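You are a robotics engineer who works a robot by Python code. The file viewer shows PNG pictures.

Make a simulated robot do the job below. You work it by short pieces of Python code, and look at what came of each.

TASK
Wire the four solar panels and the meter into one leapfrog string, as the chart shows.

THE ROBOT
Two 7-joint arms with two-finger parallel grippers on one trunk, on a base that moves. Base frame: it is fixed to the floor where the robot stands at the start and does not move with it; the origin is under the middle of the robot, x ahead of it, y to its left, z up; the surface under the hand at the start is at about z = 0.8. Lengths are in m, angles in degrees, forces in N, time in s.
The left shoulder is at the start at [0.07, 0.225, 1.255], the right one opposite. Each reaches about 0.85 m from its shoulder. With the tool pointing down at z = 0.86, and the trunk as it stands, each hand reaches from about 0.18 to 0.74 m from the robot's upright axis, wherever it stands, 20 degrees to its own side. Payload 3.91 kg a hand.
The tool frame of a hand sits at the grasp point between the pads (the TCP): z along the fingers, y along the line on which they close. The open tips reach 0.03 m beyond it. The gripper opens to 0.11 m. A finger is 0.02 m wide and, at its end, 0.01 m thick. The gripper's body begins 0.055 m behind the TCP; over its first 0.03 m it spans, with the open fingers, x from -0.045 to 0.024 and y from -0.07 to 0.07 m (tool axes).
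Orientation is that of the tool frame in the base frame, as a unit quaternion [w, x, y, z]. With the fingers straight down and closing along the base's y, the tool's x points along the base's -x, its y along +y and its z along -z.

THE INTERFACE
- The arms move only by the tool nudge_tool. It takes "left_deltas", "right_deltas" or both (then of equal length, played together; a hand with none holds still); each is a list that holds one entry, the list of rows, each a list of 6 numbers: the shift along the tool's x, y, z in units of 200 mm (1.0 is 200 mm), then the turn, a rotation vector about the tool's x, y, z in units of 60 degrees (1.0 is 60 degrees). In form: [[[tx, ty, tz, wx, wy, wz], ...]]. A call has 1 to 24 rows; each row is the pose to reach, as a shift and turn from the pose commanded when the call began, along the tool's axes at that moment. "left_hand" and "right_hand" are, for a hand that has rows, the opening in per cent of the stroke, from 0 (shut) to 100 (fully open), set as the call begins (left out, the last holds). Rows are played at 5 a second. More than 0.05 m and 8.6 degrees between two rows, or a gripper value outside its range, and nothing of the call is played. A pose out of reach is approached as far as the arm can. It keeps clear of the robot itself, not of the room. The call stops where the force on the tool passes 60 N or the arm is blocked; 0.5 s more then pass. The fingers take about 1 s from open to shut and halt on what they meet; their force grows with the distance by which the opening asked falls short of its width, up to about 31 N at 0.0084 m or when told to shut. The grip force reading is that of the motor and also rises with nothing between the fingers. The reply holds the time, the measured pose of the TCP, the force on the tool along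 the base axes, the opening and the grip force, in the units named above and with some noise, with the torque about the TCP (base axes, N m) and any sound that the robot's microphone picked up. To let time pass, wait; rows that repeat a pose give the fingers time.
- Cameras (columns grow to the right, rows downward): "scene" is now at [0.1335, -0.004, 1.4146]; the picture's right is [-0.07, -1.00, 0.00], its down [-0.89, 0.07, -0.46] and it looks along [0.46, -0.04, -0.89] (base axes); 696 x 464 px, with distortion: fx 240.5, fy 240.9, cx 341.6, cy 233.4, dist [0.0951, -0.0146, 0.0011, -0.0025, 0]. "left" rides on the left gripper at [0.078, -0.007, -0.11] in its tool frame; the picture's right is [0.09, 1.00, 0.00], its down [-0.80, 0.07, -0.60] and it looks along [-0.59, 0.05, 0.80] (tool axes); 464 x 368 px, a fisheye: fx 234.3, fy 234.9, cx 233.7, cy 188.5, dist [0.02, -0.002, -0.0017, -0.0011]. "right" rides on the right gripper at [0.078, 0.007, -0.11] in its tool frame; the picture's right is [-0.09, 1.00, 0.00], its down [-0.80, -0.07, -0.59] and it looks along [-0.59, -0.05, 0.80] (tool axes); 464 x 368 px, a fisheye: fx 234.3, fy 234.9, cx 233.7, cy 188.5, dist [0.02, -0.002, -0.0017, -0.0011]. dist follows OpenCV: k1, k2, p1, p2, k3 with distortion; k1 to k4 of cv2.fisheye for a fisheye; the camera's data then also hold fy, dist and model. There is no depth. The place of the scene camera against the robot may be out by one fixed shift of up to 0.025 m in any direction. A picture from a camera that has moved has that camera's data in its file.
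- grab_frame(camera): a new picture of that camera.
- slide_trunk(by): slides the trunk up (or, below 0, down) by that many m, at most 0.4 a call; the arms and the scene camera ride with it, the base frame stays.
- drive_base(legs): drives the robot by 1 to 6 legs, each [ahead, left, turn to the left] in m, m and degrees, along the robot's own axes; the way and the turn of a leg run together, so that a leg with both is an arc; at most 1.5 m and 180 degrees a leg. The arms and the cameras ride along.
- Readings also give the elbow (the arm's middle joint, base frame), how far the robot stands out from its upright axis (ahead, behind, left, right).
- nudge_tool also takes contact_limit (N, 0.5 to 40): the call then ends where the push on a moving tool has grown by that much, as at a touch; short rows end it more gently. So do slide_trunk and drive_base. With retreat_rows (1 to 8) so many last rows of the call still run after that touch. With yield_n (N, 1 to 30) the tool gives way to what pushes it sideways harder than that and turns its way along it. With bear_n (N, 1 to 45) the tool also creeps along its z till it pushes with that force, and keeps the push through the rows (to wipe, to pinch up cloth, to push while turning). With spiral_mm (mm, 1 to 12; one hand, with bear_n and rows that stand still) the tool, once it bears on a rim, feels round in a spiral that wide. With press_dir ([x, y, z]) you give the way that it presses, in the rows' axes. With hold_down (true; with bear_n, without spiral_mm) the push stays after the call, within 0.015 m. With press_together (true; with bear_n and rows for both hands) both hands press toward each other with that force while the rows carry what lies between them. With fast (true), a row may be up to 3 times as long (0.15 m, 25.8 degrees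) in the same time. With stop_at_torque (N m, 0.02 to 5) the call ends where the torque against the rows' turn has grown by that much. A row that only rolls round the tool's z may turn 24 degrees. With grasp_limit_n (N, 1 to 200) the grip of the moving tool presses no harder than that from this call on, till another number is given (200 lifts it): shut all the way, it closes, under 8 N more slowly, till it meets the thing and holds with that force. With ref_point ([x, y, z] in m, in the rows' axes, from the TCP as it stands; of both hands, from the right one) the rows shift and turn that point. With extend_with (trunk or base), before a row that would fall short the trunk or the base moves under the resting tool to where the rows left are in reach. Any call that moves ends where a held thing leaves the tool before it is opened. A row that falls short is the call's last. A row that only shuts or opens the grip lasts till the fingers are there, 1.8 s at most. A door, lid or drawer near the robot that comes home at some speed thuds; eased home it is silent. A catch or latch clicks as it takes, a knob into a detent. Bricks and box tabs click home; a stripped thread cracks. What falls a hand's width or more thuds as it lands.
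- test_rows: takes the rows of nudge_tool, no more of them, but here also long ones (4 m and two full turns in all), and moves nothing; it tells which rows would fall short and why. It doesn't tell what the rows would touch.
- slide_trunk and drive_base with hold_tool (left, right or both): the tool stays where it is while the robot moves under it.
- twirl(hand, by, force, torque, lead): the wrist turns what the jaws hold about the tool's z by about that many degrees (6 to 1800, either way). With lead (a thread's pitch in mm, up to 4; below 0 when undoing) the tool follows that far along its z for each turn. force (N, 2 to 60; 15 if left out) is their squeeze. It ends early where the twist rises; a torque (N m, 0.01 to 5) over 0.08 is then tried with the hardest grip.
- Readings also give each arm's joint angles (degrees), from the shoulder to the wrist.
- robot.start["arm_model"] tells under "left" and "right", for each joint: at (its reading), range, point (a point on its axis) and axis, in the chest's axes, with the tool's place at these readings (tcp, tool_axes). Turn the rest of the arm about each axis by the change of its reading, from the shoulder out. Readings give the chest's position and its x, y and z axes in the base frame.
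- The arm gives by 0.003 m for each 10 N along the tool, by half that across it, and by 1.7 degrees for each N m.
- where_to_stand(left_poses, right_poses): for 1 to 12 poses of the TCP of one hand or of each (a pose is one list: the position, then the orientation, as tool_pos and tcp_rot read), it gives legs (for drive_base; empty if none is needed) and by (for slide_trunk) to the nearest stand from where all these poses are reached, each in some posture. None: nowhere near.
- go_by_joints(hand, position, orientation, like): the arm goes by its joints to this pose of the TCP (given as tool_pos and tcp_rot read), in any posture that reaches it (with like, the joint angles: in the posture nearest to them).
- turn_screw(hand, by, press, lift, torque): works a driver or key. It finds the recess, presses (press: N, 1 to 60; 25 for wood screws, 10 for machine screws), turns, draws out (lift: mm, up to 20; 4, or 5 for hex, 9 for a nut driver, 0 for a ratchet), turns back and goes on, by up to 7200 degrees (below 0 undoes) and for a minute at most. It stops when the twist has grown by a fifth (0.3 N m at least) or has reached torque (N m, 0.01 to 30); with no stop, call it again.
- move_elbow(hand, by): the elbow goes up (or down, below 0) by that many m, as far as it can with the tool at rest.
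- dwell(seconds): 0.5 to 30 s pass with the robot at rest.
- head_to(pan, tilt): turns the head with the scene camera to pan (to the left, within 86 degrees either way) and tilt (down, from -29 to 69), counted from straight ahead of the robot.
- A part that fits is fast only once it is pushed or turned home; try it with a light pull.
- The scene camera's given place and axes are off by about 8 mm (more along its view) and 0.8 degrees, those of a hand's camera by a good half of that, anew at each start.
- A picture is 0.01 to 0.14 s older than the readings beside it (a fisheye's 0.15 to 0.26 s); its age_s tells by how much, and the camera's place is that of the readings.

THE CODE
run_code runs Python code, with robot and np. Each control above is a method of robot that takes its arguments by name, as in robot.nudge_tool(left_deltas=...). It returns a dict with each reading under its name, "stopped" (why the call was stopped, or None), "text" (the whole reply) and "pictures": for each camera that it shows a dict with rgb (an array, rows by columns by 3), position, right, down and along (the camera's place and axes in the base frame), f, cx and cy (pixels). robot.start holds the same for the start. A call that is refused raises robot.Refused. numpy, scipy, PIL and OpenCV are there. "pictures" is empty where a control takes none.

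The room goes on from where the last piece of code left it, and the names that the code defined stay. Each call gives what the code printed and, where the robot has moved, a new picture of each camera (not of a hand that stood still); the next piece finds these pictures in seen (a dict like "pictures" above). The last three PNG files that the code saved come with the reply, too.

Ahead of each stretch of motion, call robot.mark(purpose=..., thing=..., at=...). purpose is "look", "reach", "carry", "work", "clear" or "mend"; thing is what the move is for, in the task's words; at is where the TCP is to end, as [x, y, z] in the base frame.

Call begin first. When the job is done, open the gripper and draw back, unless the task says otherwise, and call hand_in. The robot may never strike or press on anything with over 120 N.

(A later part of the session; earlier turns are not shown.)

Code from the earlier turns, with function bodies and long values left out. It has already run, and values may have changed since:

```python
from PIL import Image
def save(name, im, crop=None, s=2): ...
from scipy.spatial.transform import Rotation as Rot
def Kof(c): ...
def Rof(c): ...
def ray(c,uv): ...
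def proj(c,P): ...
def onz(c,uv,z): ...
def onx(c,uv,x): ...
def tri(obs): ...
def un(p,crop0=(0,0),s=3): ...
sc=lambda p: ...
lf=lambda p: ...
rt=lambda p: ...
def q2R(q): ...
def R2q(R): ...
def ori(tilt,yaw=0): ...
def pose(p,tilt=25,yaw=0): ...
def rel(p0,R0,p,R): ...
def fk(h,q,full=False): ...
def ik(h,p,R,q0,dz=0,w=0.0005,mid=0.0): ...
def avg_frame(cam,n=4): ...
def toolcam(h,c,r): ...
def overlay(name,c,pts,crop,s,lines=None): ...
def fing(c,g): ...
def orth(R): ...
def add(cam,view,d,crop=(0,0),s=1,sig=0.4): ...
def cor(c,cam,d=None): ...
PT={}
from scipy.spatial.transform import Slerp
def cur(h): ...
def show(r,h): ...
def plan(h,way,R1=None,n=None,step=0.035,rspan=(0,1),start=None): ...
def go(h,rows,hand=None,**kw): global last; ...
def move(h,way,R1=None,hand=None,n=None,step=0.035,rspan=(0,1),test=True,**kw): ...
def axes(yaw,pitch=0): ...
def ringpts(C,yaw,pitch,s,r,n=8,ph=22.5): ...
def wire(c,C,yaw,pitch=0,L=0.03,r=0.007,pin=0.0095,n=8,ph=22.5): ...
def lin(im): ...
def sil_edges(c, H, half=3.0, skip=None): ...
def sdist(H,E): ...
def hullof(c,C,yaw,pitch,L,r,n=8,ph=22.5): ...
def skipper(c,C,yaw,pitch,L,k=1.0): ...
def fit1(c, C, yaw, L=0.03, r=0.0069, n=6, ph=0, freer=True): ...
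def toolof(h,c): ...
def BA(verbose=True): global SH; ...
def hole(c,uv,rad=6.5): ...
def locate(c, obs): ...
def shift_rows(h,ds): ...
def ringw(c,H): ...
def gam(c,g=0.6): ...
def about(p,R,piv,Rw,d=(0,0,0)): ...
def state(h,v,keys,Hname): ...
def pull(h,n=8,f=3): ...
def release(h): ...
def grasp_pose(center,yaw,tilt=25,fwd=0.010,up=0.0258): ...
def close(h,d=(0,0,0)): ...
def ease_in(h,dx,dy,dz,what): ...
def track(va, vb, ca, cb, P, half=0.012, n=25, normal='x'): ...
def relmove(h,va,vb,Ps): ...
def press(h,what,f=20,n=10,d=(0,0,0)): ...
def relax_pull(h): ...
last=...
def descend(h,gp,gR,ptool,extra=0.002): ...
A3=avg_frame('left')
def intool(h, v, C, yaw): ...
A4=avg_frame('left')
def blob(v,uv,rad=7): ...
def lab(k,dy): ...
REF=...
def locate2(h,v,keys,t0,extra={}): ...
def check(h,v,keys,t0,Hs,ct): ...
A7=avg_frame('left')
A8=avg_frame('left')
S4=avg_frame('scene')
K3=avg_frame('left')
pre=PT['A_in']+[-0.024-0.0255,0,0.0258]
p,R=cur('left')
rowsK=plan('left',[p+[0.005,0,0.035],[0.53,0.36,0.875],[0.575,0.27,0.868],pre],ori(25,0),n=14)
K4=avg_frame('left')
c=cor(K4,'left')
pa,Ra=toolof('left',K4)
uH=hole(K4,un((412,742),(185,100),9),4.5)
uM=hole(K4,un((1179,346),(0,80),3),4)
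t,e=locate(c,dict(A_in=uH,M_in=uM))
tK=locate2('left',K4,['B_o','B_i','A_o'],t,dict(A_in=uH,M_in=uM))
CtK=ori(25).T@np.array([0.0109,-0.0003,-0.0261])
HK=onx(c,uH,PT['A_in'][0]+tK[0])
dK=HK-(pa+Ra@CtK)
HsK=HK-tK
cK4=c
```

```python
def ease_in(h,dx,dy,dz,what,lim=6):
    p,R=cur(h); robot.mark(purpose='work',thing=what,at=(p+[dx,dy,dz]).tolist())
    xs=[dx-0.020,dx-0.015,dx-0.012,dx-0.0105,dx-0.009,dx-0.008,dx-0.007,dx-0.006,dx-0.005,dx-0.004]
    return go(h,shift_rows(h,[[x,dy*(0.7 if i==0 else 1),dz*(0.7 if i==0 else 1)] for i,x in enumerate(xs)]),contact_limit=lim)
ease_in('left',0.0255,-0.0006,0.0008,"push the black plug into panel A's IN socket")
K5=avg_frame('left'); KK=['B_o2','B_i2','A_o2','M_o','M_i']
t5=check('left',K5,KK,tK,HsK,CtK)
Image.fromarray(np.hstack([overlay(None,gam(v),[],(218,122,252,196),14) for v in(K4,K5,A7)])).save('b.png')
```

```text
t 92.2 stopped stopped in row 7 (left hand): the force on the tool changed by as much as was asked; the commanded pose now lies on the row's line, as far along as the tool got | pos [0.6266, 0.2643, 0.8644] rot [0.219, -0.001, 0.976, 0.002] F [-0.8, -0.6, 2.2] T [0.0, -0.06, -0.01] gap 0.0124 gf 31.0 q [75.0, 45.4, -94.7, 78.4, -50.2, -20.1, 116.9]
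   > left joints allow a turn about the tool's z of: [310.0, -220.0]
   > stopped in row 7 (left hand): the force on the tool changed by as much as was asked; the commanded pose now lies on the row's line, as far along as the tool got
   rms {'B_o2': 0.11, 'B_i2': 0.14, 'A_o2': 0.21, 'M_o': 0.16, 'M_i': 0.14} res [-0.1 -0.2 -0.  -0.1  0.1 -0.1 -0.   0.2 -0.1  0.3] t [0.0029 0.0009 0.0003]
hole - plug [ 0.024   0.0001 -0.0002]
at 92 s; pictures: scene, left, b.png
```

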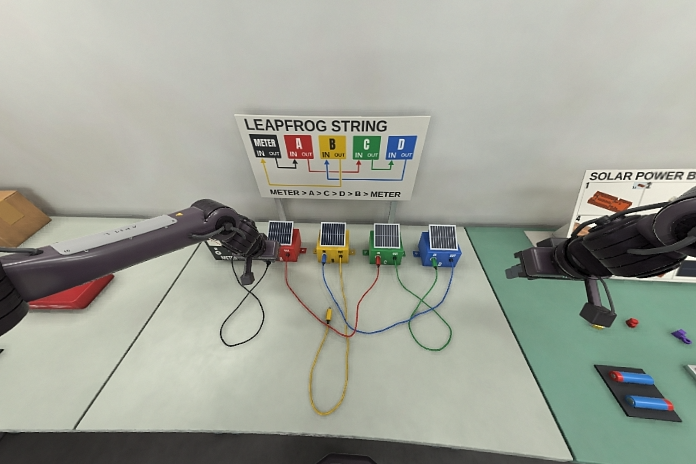

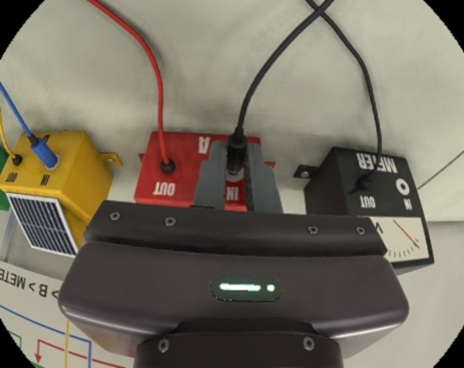

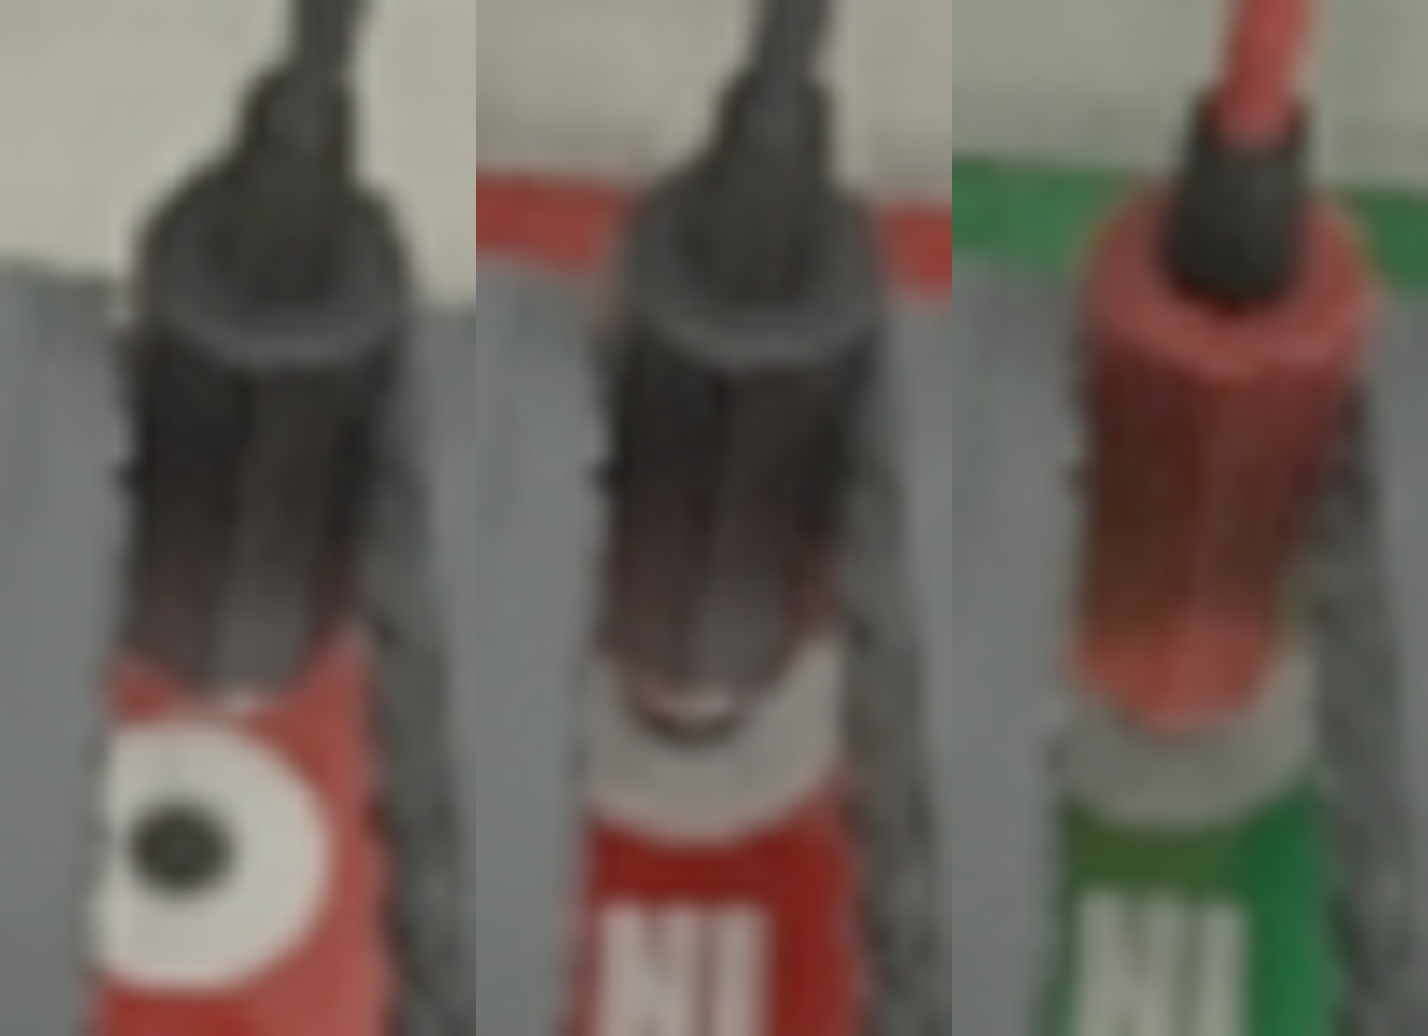

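```python
go('left',shift_rows('left',[[0,0,0.0007],[0.001,0,0.0008],[0.002,0,0.0008],[0.003,0,0.0008],[0.004,0,0.0008],[0.005,0,0.0008],[0.006,0,0.0008]]),contact_limit=6)
K6=avg_frame('left')
t6=check('left',K6,KK,tK,HsK,CtK)
Image.fromarray(np.hstack([overlay(None,gam(v),[],(218,122,252,196),14) for v in(K5,K6,A7)])).save('b.png')
```

```text
t 93.9 stopped None | pos [0.6292, 0.2649, 0.8659] rot [0.214, 0.0, 0.977, 0.003] F [-5.5, -2.3, 0.8] T [-0.03, 0.12, -0.06] gap 0.0124 gf 30.9 q [75.2, 44.5, -94.5, 76.8, -50.8, -19.3, 116.5]
   > left joints allow a turn about the tool's z of: [310.0, -220.0]
   rms {'B_o2': 0.11, 'B_i2': 0.15, 'A_o2': 0.21, 'M_o': 0.18, 'M_i': 0.12} res [-0.1 -0.1 -0.1  0.   0.2 -0.  -0.   0.1 -0.1  0.1] t [0.0033 0.001  0.0014]
hole - plug [ 0.0215  0.0002 -0.0004]
at 94 s; pictures: scene, b.png
```

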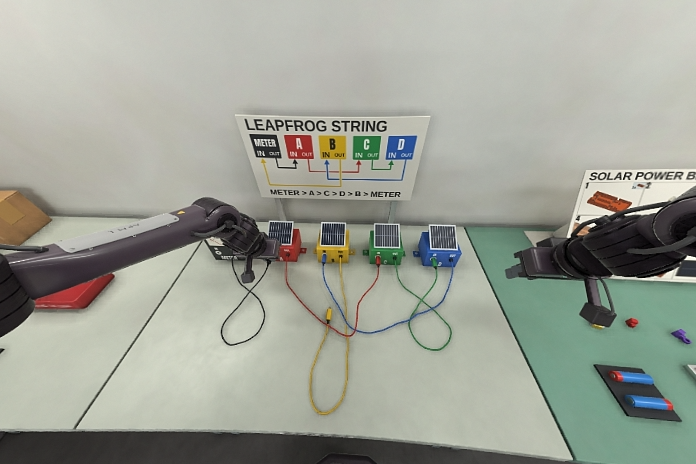

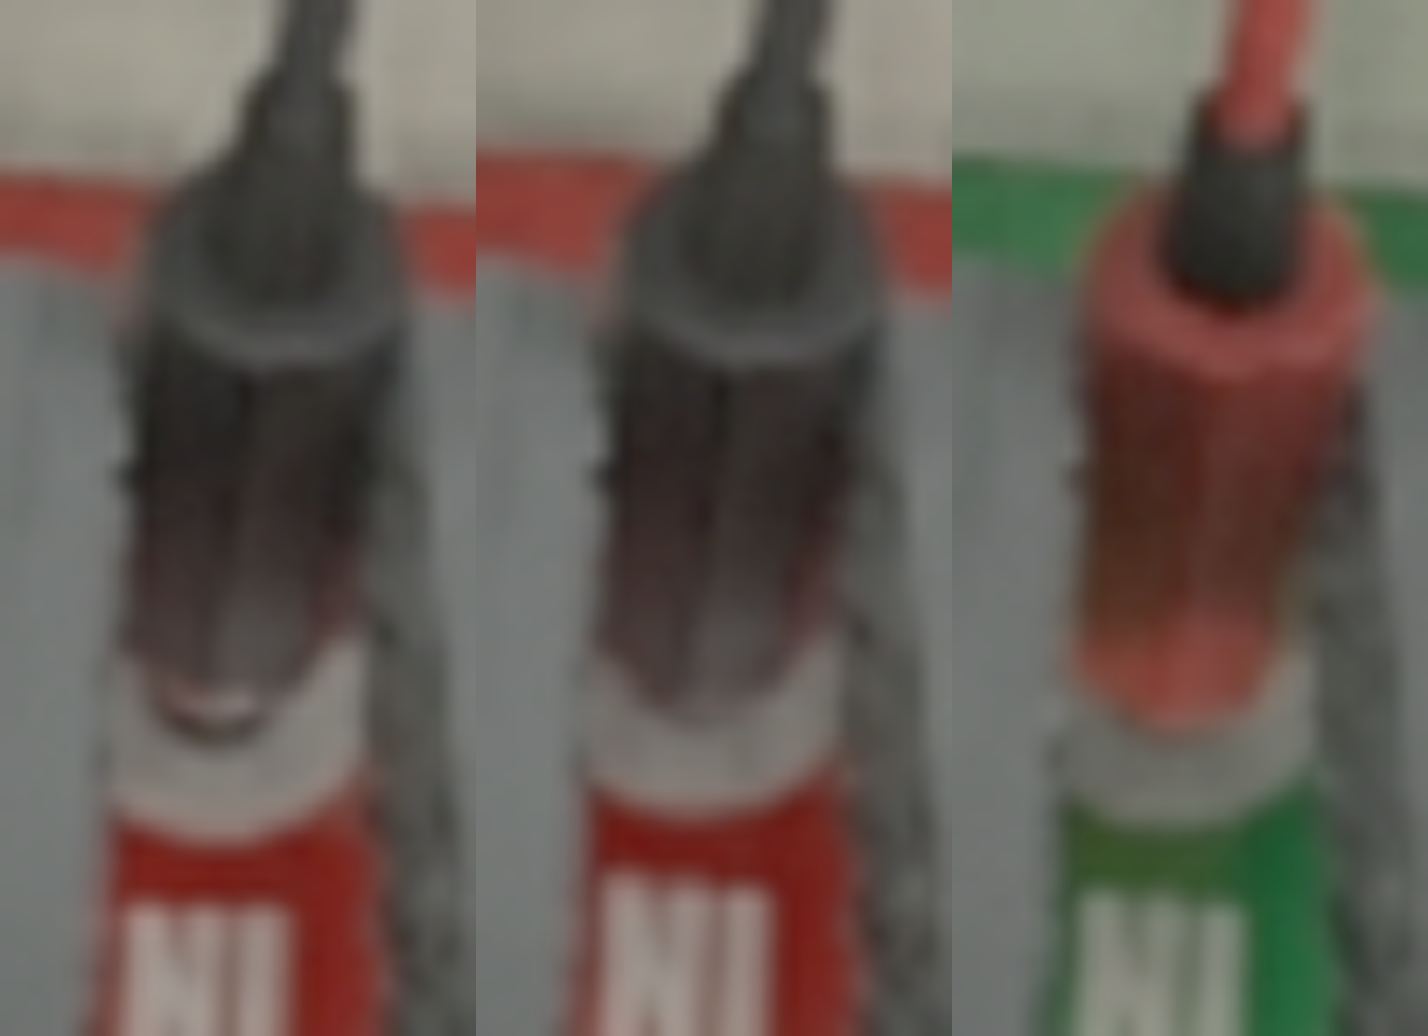

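```python
press('left',"press the black plug home in panel A's IN socket",d=(0,-0.0003,0))
K7=avg_frame('left')
t7=check('left',K7,KK,tK,HsK,CtK)
Image.fromarray(np.hstack([overlay(None,gam(v),[],(218,122,252,196),14) for v in(K6,K7,A8)])).save('b.png')
```

```text
t 96.2 stopped None | pos [0.6367, 0.2651, 0.8649] rot [0.208, 0.001, 0.978, 0.004] F [-19.4, -0.6, 5.2] T [0.02, 0.27, 0.0] gap 0.0124 gf 30.9 q [75.3, 42.3, -94.2, 73.0, -51.9, -17.9, 115.5]
   > left_mean force: [-16.4, -1.19, 3.48]
   > right_mean force: [-0.13, 0.09, -0.12]
   > left joints allow a turn about the tool's z of: [310.0, -220.0]
   > heard: snap
   rms {'B_o2': 0.25, 'B_i2': 0.15, 'A_o2': 0.21, 'M_o': 0.17, 'M_i': 0.12} res [-0.5 -0.1  0.1 -0.1  0.2 -0.  -0.   0.1 -0.1  0.2] t [0.0024 0.     0.0002]
hole - plug [ 0.0147  0.0002 -0.0007]
at 96 s; pictures: scene, left, b.png
```

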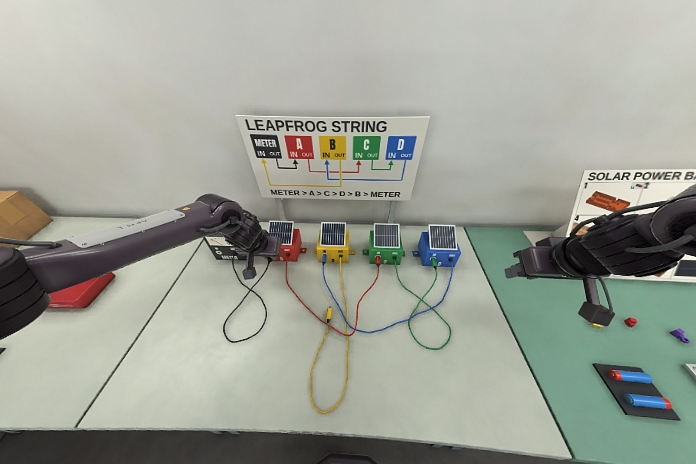

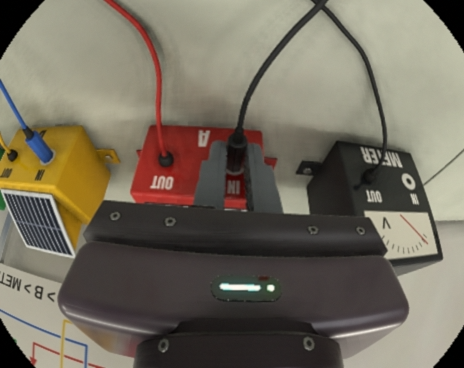

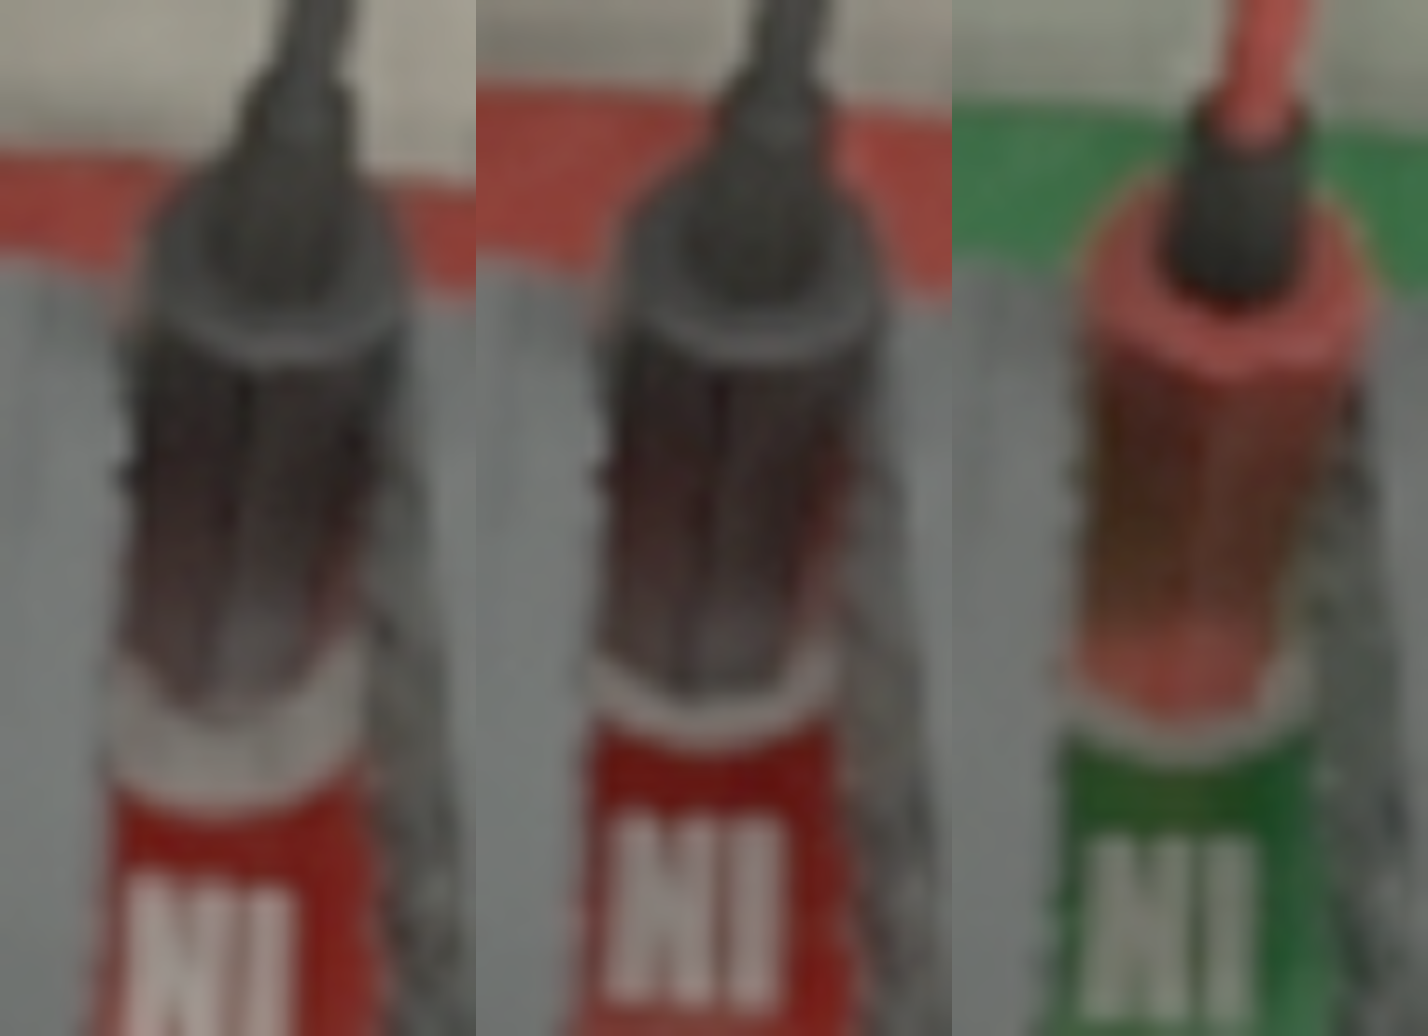

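```python
relax_pull('left')
K8=avg_frame('left'); t8=check('left',K8,KK,tK,HsK,CtK); pa,Ra=toolof('left',K8); gapK=(HsK+t8-(pa+Ra@CtK))[0]
if last['left_mean force'][0]>1.5 and gapK<0.0157:
    p,R=cur('left')
    robot.mark(purpose='clear',thing='black plug, seated in panel A',at=(p+[-0.015,0,0.04]).tolist())
    release('left')
    if last['left_finger_gap']>0.025:
        gp,gR=grasp_pose(PT['yellow'],-1,fwd=0.0105); hv=gp+[0,0,0.020]; p,R=cur('left')
        robot.mark(purpose='reach',thing='yellow plug of panel B',at=gp.tolist())
        move('left',[p+[-0.025,0,0.065],[0.53,0.15,0.935],hv+[0,0,0.045],hv],gR,rspan=(0.15,0.9))
        Y1=avg_frame('left'); c=cor(Y1,'left'); oY=fit1(c,PT['yellow'],-1); pa,Ra=toolof('left',Y1); print(oY,pa)
        gp,gR=grasp_pose(oY[0],oY[1],fwd=0.0105); print('to go',gp-pa)
        overlay('a.png',c,[],(165,70,305,200),8,wire(c,oY[0],oY[1],0,0.03,0.0068,n=8,ph=0));
```

```text
t 97.1 stopped None | pos [0.6365, 0.2651, 0.8646] rot [0.213, -0.001, 0.977, 0.003] F [-7.6, -0.1, 0.6] T [0.0, 0.12, -0.01] gap 0.0124 gf 31.3 q [75.1, 43.3, -94.0, 74.7, -51.2, -18.9, 115.9]
   > left joints allow a turn about the tool's z of: [310.0, -220.0]
t 98.5 stopped None | pos [0.6348, 0.2658, 0.8647] rot [0.219, -0.001, 0.976, 0.001] F [4.9, -0.7, -2.2] T [-0.03, -0.08, -0.03] gap 0.0124 gf 30.5 q [74.7, 44.3, -93.8, 76.2, -50.3, -19.7, 115.9]
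   > left_mean force: [3.53, -0.51, -1.7]
   > right_mean force: [0.05, -0.19, 0.13]
   > left joints allow a turn about the tool's z of: [310.0, -220.0]
   rms {'B_o2': 0.25, 'B_i2': 0.16, 'A_o2': 0.2, 'M_o': 0.17, 'M_i': 0.14} res [-0.1  0.   0.1  0.1 -0.   0.  -0.  -0.   0.  -0.1] t [0.0025 0.001  0.0008]
hole - plug [ 0.0147  0.0001 -0.0002]
t 99.4 stopped None | pos [0.6349, 0.2651, 0.8636] rot [0.219, -0.001, 0.976, 0.003] F [-1.0, -0.6, -0.1] T [0.06, 0.0, 0.0] gap 0.0306 gf 0.1 q [74.6, 44.2, -93.8, 75.9, -50.3, -19.6, 115.8]
   > left_mean force: [0.37, -0.23, -0.25]
   > right_mean force: [-0.19, 0.17, -0.01]
   > left joints allow a turn about the tool's z of: [310.0, -220.0]
t 102.4 stopped None | pos [0.4684, 0.0676, 0.8527] rot [0.218, 0.011, 0.976, -0.003] F [0.5, 0.6, -0.5] T [-0.02, 0.02, 0.0] gap 0.0306 gf 0.1 q [70.8, 30.0, -97.3, 103.8, -66.3, -43.6, 155.4]
   > left joints allow a turn about the tool's z of: [360.0, -220.0]
(array([0.4777, 0.0666, 0.8065]), np.float64(-1.0963682120206164), np.float64(0.030621633214310946), np.float64(0.006419585951349975), np.float64(0.26732763352440125)) [0.4693 0.0692 0.8526]
to go [-0.0022 -0.0024 -0.0203]
at 102 s; pictures: scene, left, a.png
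```

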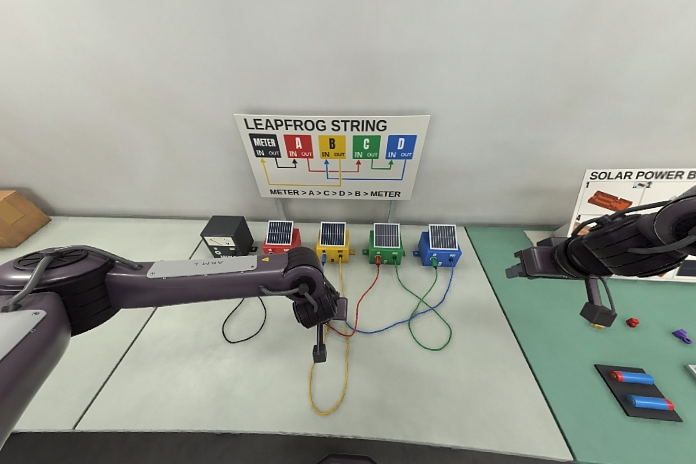

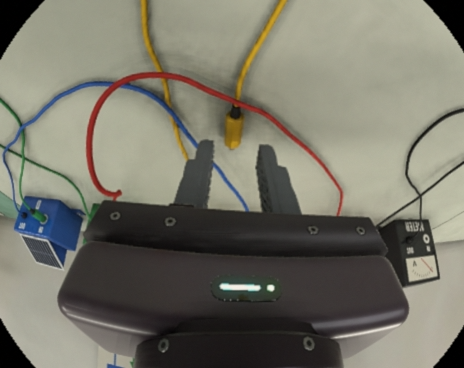

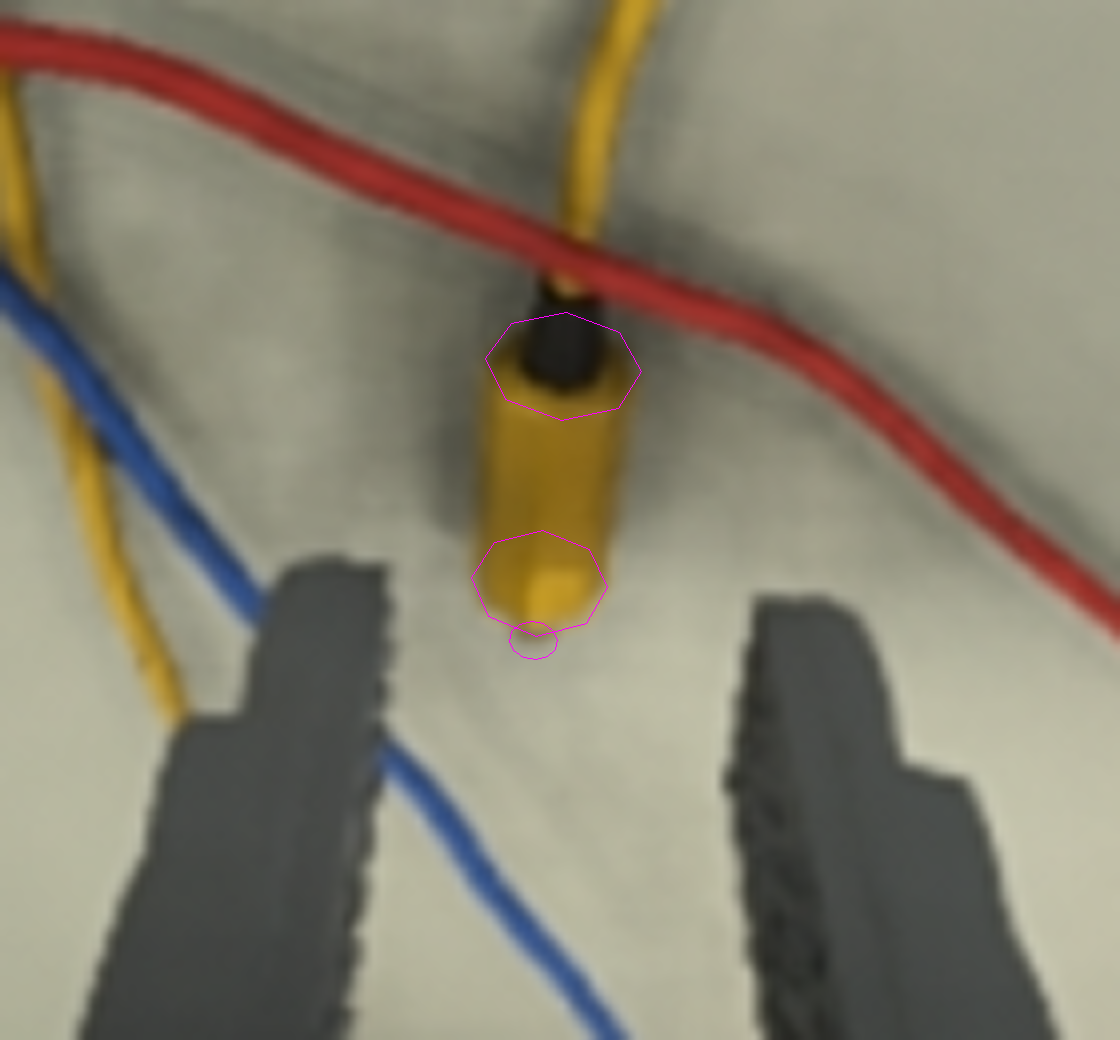

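```python
cS=cor(S4,'scene'); cS['position']=cS['position']+SH
for nm,Q in(('red',[(570,258),(680,303),(770,335),(850,400),(950,480)]),('blue',[(50,355),(130,465),(250,610),(385,750),(500,895)])):
    for z in(0.803,0.812,0.822):
        print(nm,z,[onz(c,un(q,(165,70),8),z)[:2].round(3).tolist() for q in Q])
for z in(0.803,0.812,0.822): print('scene blue',z,[onz(cS,un(q,(270,240),8),z)[:2].round(3).tolist() for q in[(605,655),(570,580),(535,520),(490,440)]])
for z in(0.803,0.812): print('scene red',z,[onz(cS,un(q,(270,240),8),z)[:2].round(3).tolist() for q in[(457,682),(400,648),(340,595)]])
for s in(-1,1):
    print([(gp+gR@np.array([x,s*y,0.0294])).round(3).tolist() for x in(0.0093,-0.0093) for y in(0.0153,0.0253)])
```

```text
red 0.803 [[0.453, 0.067], [0.458, 0.076], [0.46, 0.085], [0.468, 0.093], [0.477, 0.105]]
red 0.812 [[0.446, 0.067], [0.45, 0.076], [0.452, 0.083], [0.459, 0.091], [0.467, 0.102]]
red 0.822 [[0.437, 0.066], [0.441, 0.075], [0.443, 0.081], [0.449, 0.089], [0.457, 0.098]]
blue 0.803 [[0.467, 0.02], [0.482, 0.026], [0.504, 0.036], [0.529, 0.05], [0.561, 0.064]]
blue 0.812 [[0.459, 0.023], [0.472, 0.029], [0.493, 0.038], [0.516, 0.051], [0.546, 0.064]]
blue 0.822 [[0.449, 0.027], [0.461, 0.032], [0.48, 0.04], [0.501, 0.052], [0.528, 0.064]]
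scene blue 0.803 [[0.462, 0.018], [0.488, 0.031], [0.51, 0.045], [0.54, 0.064]]
scene blue 0.812 [[0.458, 0.018], [0.483, 0.031], [0.505, 0.044], [0.535, 0.063]]
scene blue 0.822 [[0.453, 0.018], [0.478, 0.03], [0.499, 0.044], [0.529, 0.062]]
scene red 0.803 [[0.451, 0.067], [0.462, 0.087], [0.48, 0.11]]
scene red 0.812 [[0.447, 0.066], [0.458, 0.086], [0.475, 0.108]]
[[0.471, 0.051, 0.802], [0.471, 0.041, 0.802], [0.488, 0.051, 0.81], [0.488, 0.041, 0.81]]
[[0.471, 0.082, 0.802], [0.472, 0.092, 0.802], [0.488, 0.082, 0.81], [0.488, 0.092, 0.81]]
at 102 s; pictures: none, as the robot has not moved
```

```python
def descend(h,gp,gR,ptool,extra=0.002,hand=None):
    p,R=cur(h); d=gp-ptool; sl=Slerp([0,1],Rot.from_matrix([R,gR]))
    zs=[d[2]*0.3,d[2]*0.58,d[2]+0.003,d[2]+0.001,d[2]-0.0005,d[2]-extra]; fr=[0.6,1,1,1,1,1]
    return go(h,[rel(p,R,p+[d[0]*f,d[1]*f,z],sl(f).as_matrix()) for z,f in zip(zs,fr)],hand=hand,contact_limit=2)
descend('left',gp+[-0.0012,0.0006,0],gR,pa,extra=0.0025,hand=22)
Y2=avg_frame('left'); c=cor(Y2,'left'); o,ct=intool('left',Y2,oY[0],oY[1])
Image.fromarray(np.hstack([overlay(None,gam(v,0.8),[],(190,110,290,200),8) for v in(A3,Y2)])).save('a.png')
```

```text
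t 104.0 stopped None | pos [0.4645, 0.0647, 0.833] rot [0.216, 0.006, 0.976, 0.0] F [-0.4, 0.2, 0.3] T [0.01, 0.01, -0.01] gap 0.0244 gf 0.1 q [68.7, 29.1, -98.6, 101.7, -63.2, -45.2, 153.7]
   > left joints allow a turn about the tool's z of: [350.0, -210.0]
fwd,left 0.012 -0.0002 yaw rel -0.1 L,r 0.0317 0.0064 rms 0.38 tool z 0.8321
at 104 s; pictures: scene, left, a.png
```

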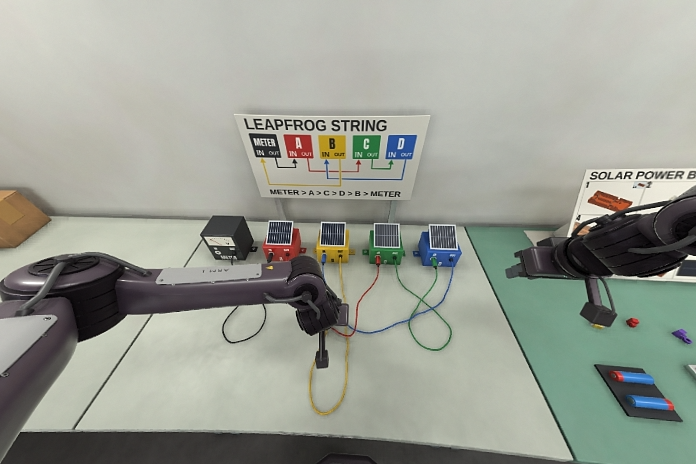

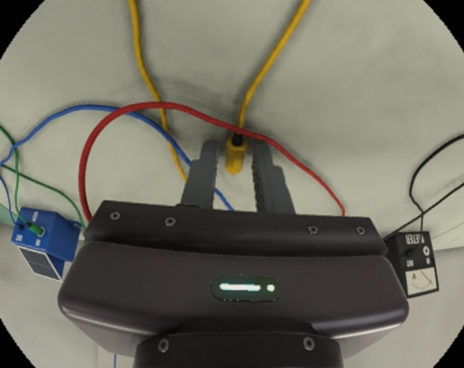

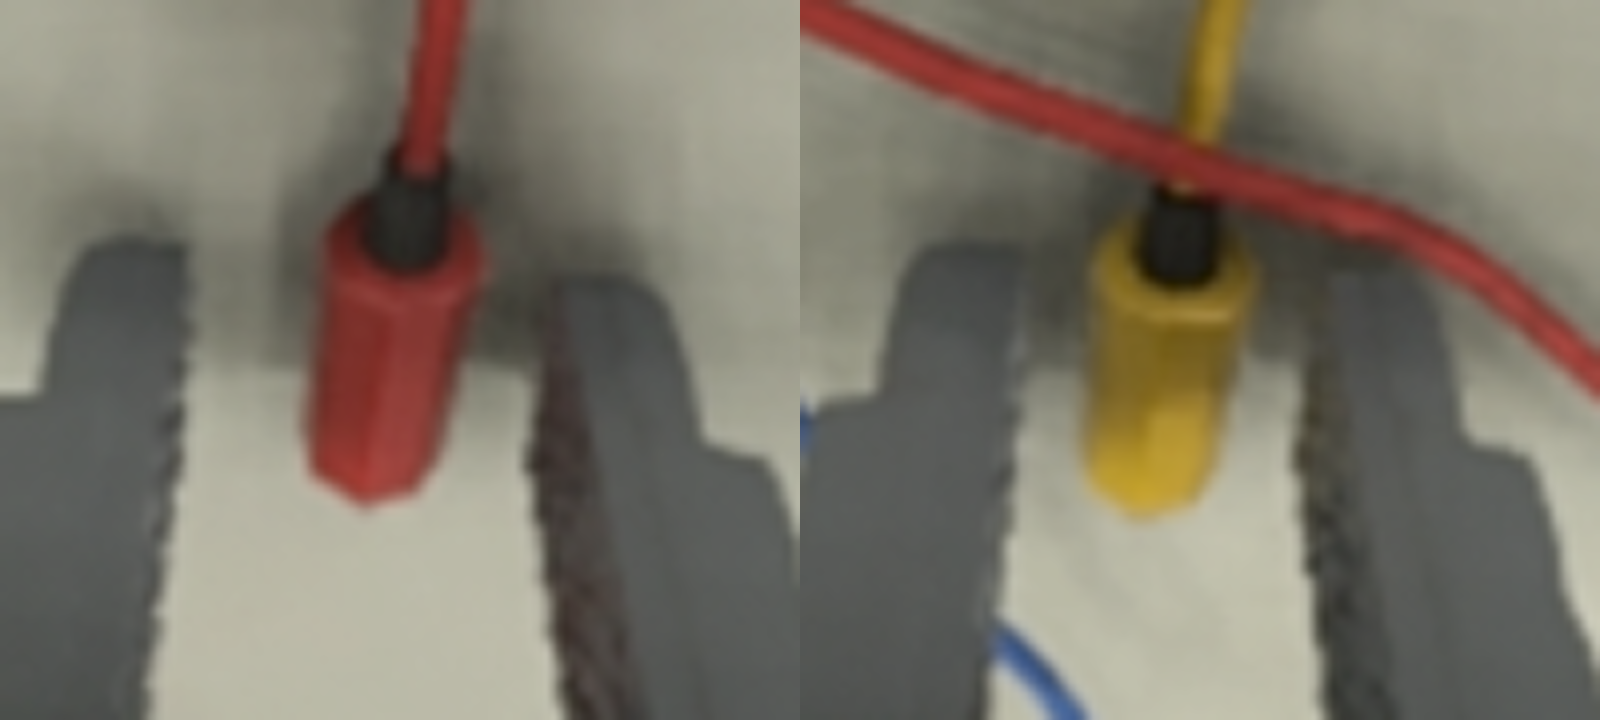

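```python
close('left',(0.0012,0,-0.0006))
Y3=avg_frame('left'); print(toolof('left',Y3)[0])
Image.fromarray(np.hstack([overlay(None,gam(v,0.8),[],(205,118,270,186),10) for v in(A4,Y3)])).save('a.png')
```

```text
t 105.1 stopped None | pos [0.4661, 0.0654, 0.8308] rot [0.215, 0.006, 0.977, 0.0] F [-1.2, -0.6, 2.0] T [-0.03, 0.0, 0.01] gap 0.0126 gf 31.8 q [68.7, 29.0, -98.5, 101.5, -63.1, -45.0, 153.6]
   > left_mean force: [-0.78, -0.88, 1.76]
   > right_mean force: [-0.18, -0.05, 0.04]
   > left joints allow a turn about the tool's z of: [350.0, -210.0]
[0.4672 0.0665 0.8328]
at 105 s; pictures: scene, left, a.png
```

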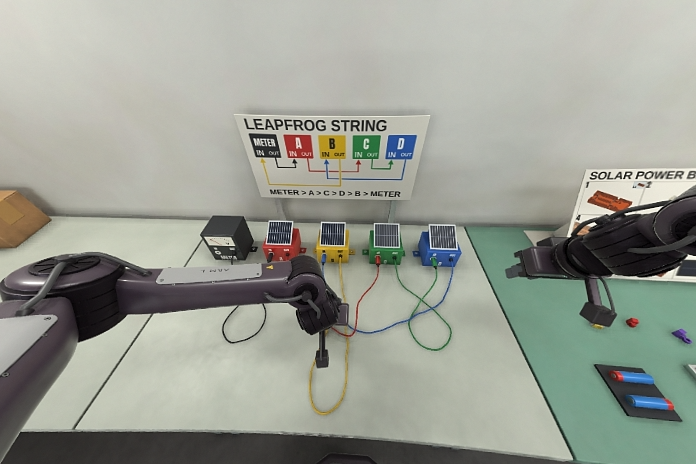

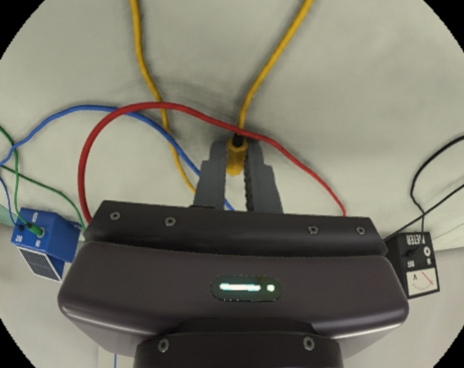

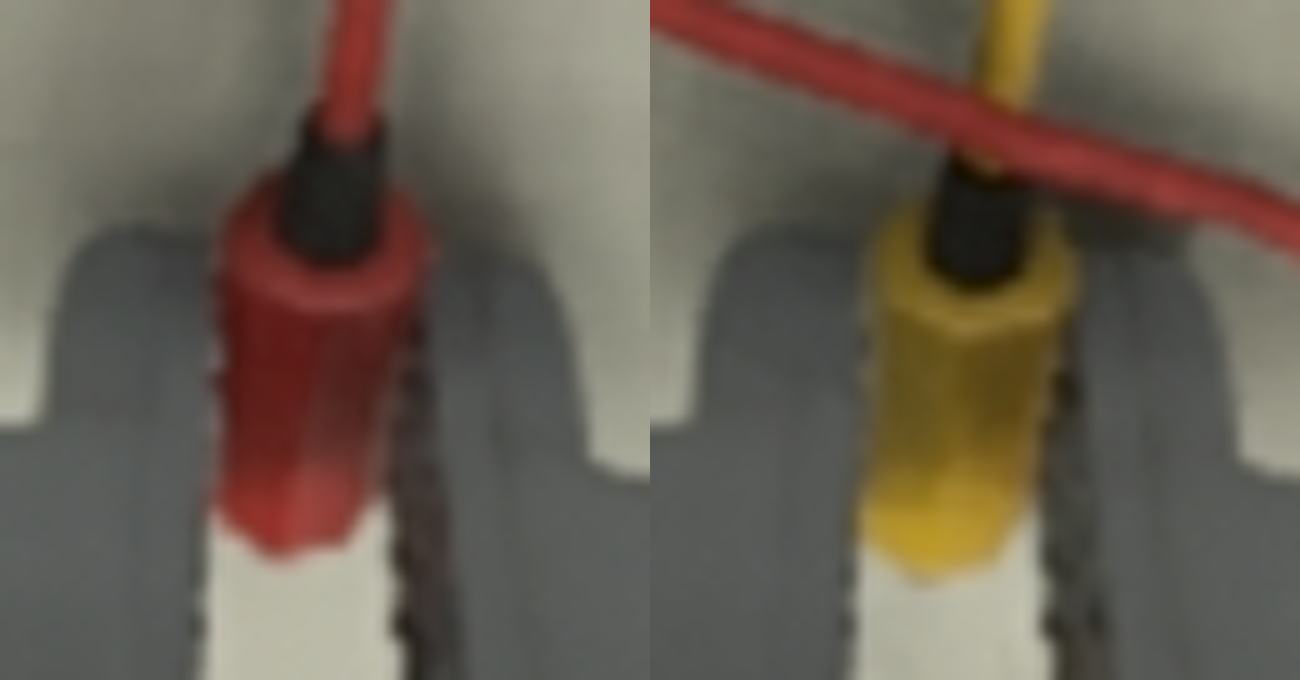

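```python
pre=PT['M_in']+[-0.024-0.0285,0,0.0255]; p,R=cur('left')
robot.mark(purpose='carry',thing="yellow plug of panel B to the meter's IN socket",at=pre.tolist())
move('left',[p+[0.012,0.006,0.02],[0.545,0.125,0.872],[0.568,0.20,0.885],[0.568,0.29,0.885]],ori(25,0),n=17)
S5=avg_frame('scene'); save('a.png',S5,(190,210,470,430),5)
```

```text
t 109.3 stopped None | pos [0.571, 0.29, 0.8834] rot [0.214, 0.002, 0.977, -0.004] F [-0.3, 0.6, -0.2] T [-0.01, 0.01, 0.01] gap 0.0126 gf 30.8 q [76.1, 57.8, -95.0, 93.9, -51.6, -21.6, 119.2]
   > left joints allow a turn about the tool's z of: [310.0, -60.0]
at 109 s; pictures: scene, left, a.png
```

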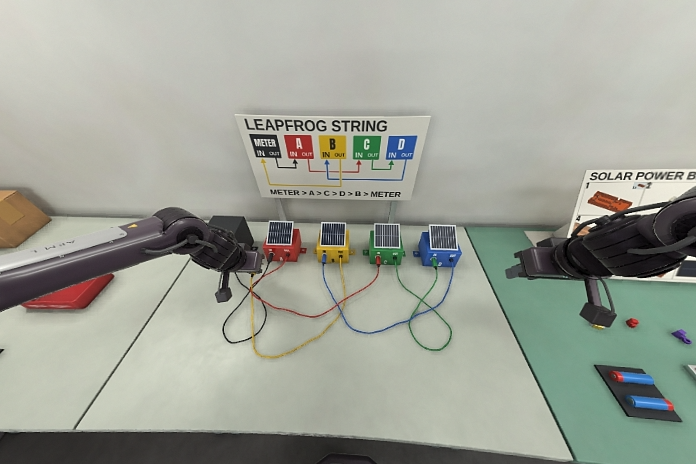

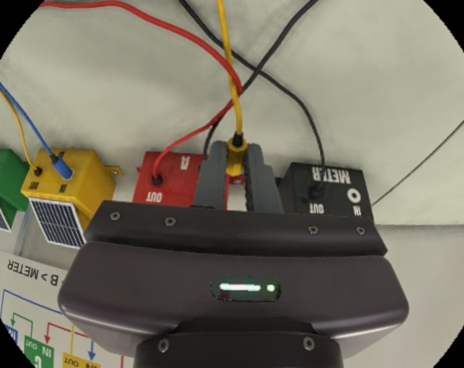

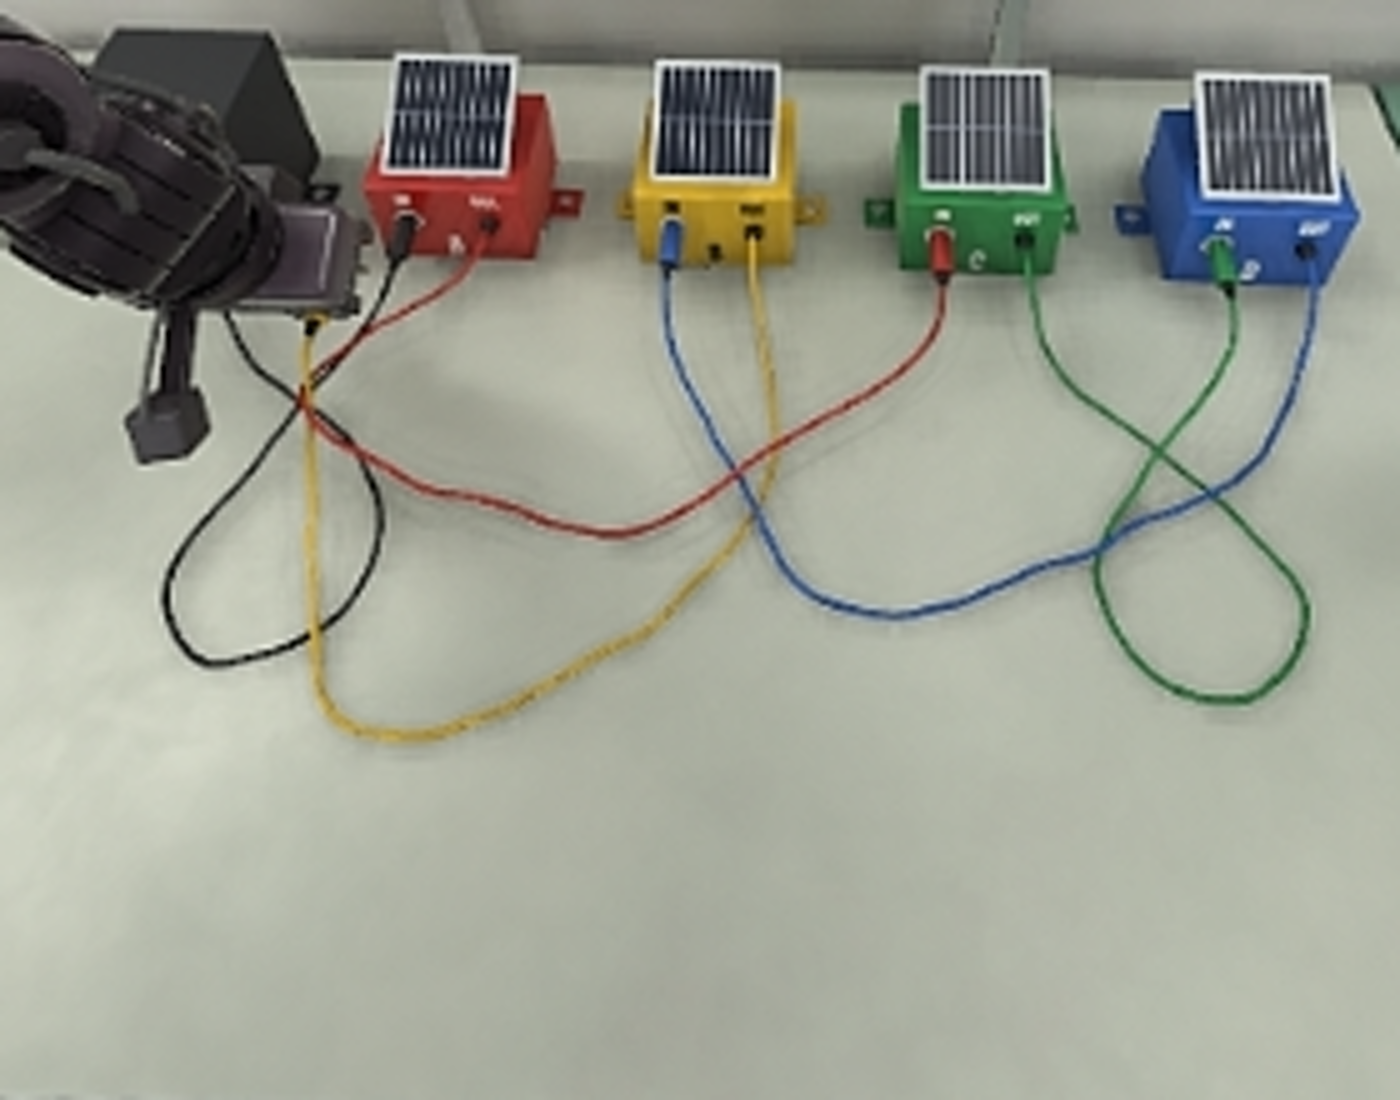

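```python
p,R=cur('left')
robot.mark(purpose='carry',thing="yellow plug of panel B to the meter's IN socket",at=pre.tolist())
move('left',[[0.575,0.33,0.94],[0.585,0.43,0.94],pre+[-0.008,0,0.02],pre],ori(25,0),n=14,contact_limit=3)
S6=avg_frame('scene'); save('a.png',S6,(160,210,470,400),5)
Y4=avg_frame('left'); save('b.png',Y4,(0,0,464,260),3)
```

```text
t 118.8 stopped None | pos [0.6048, 0.4351, 0.8644] rot [0.218, -0.001, 0.976, 0.001] F [1.2, 0.6, 0.7] T [0.01, 0.04, 0.01] gap 0.0126 gf 31.3 q [75.6, 61.3, -97.3, 72.9, -44.0, -6.0, 100.6]
   > left joints allow a turn about the tool's z of: [290.0, -80.0]
at 119 s; pictures: scene, left, a.png, b.png
```

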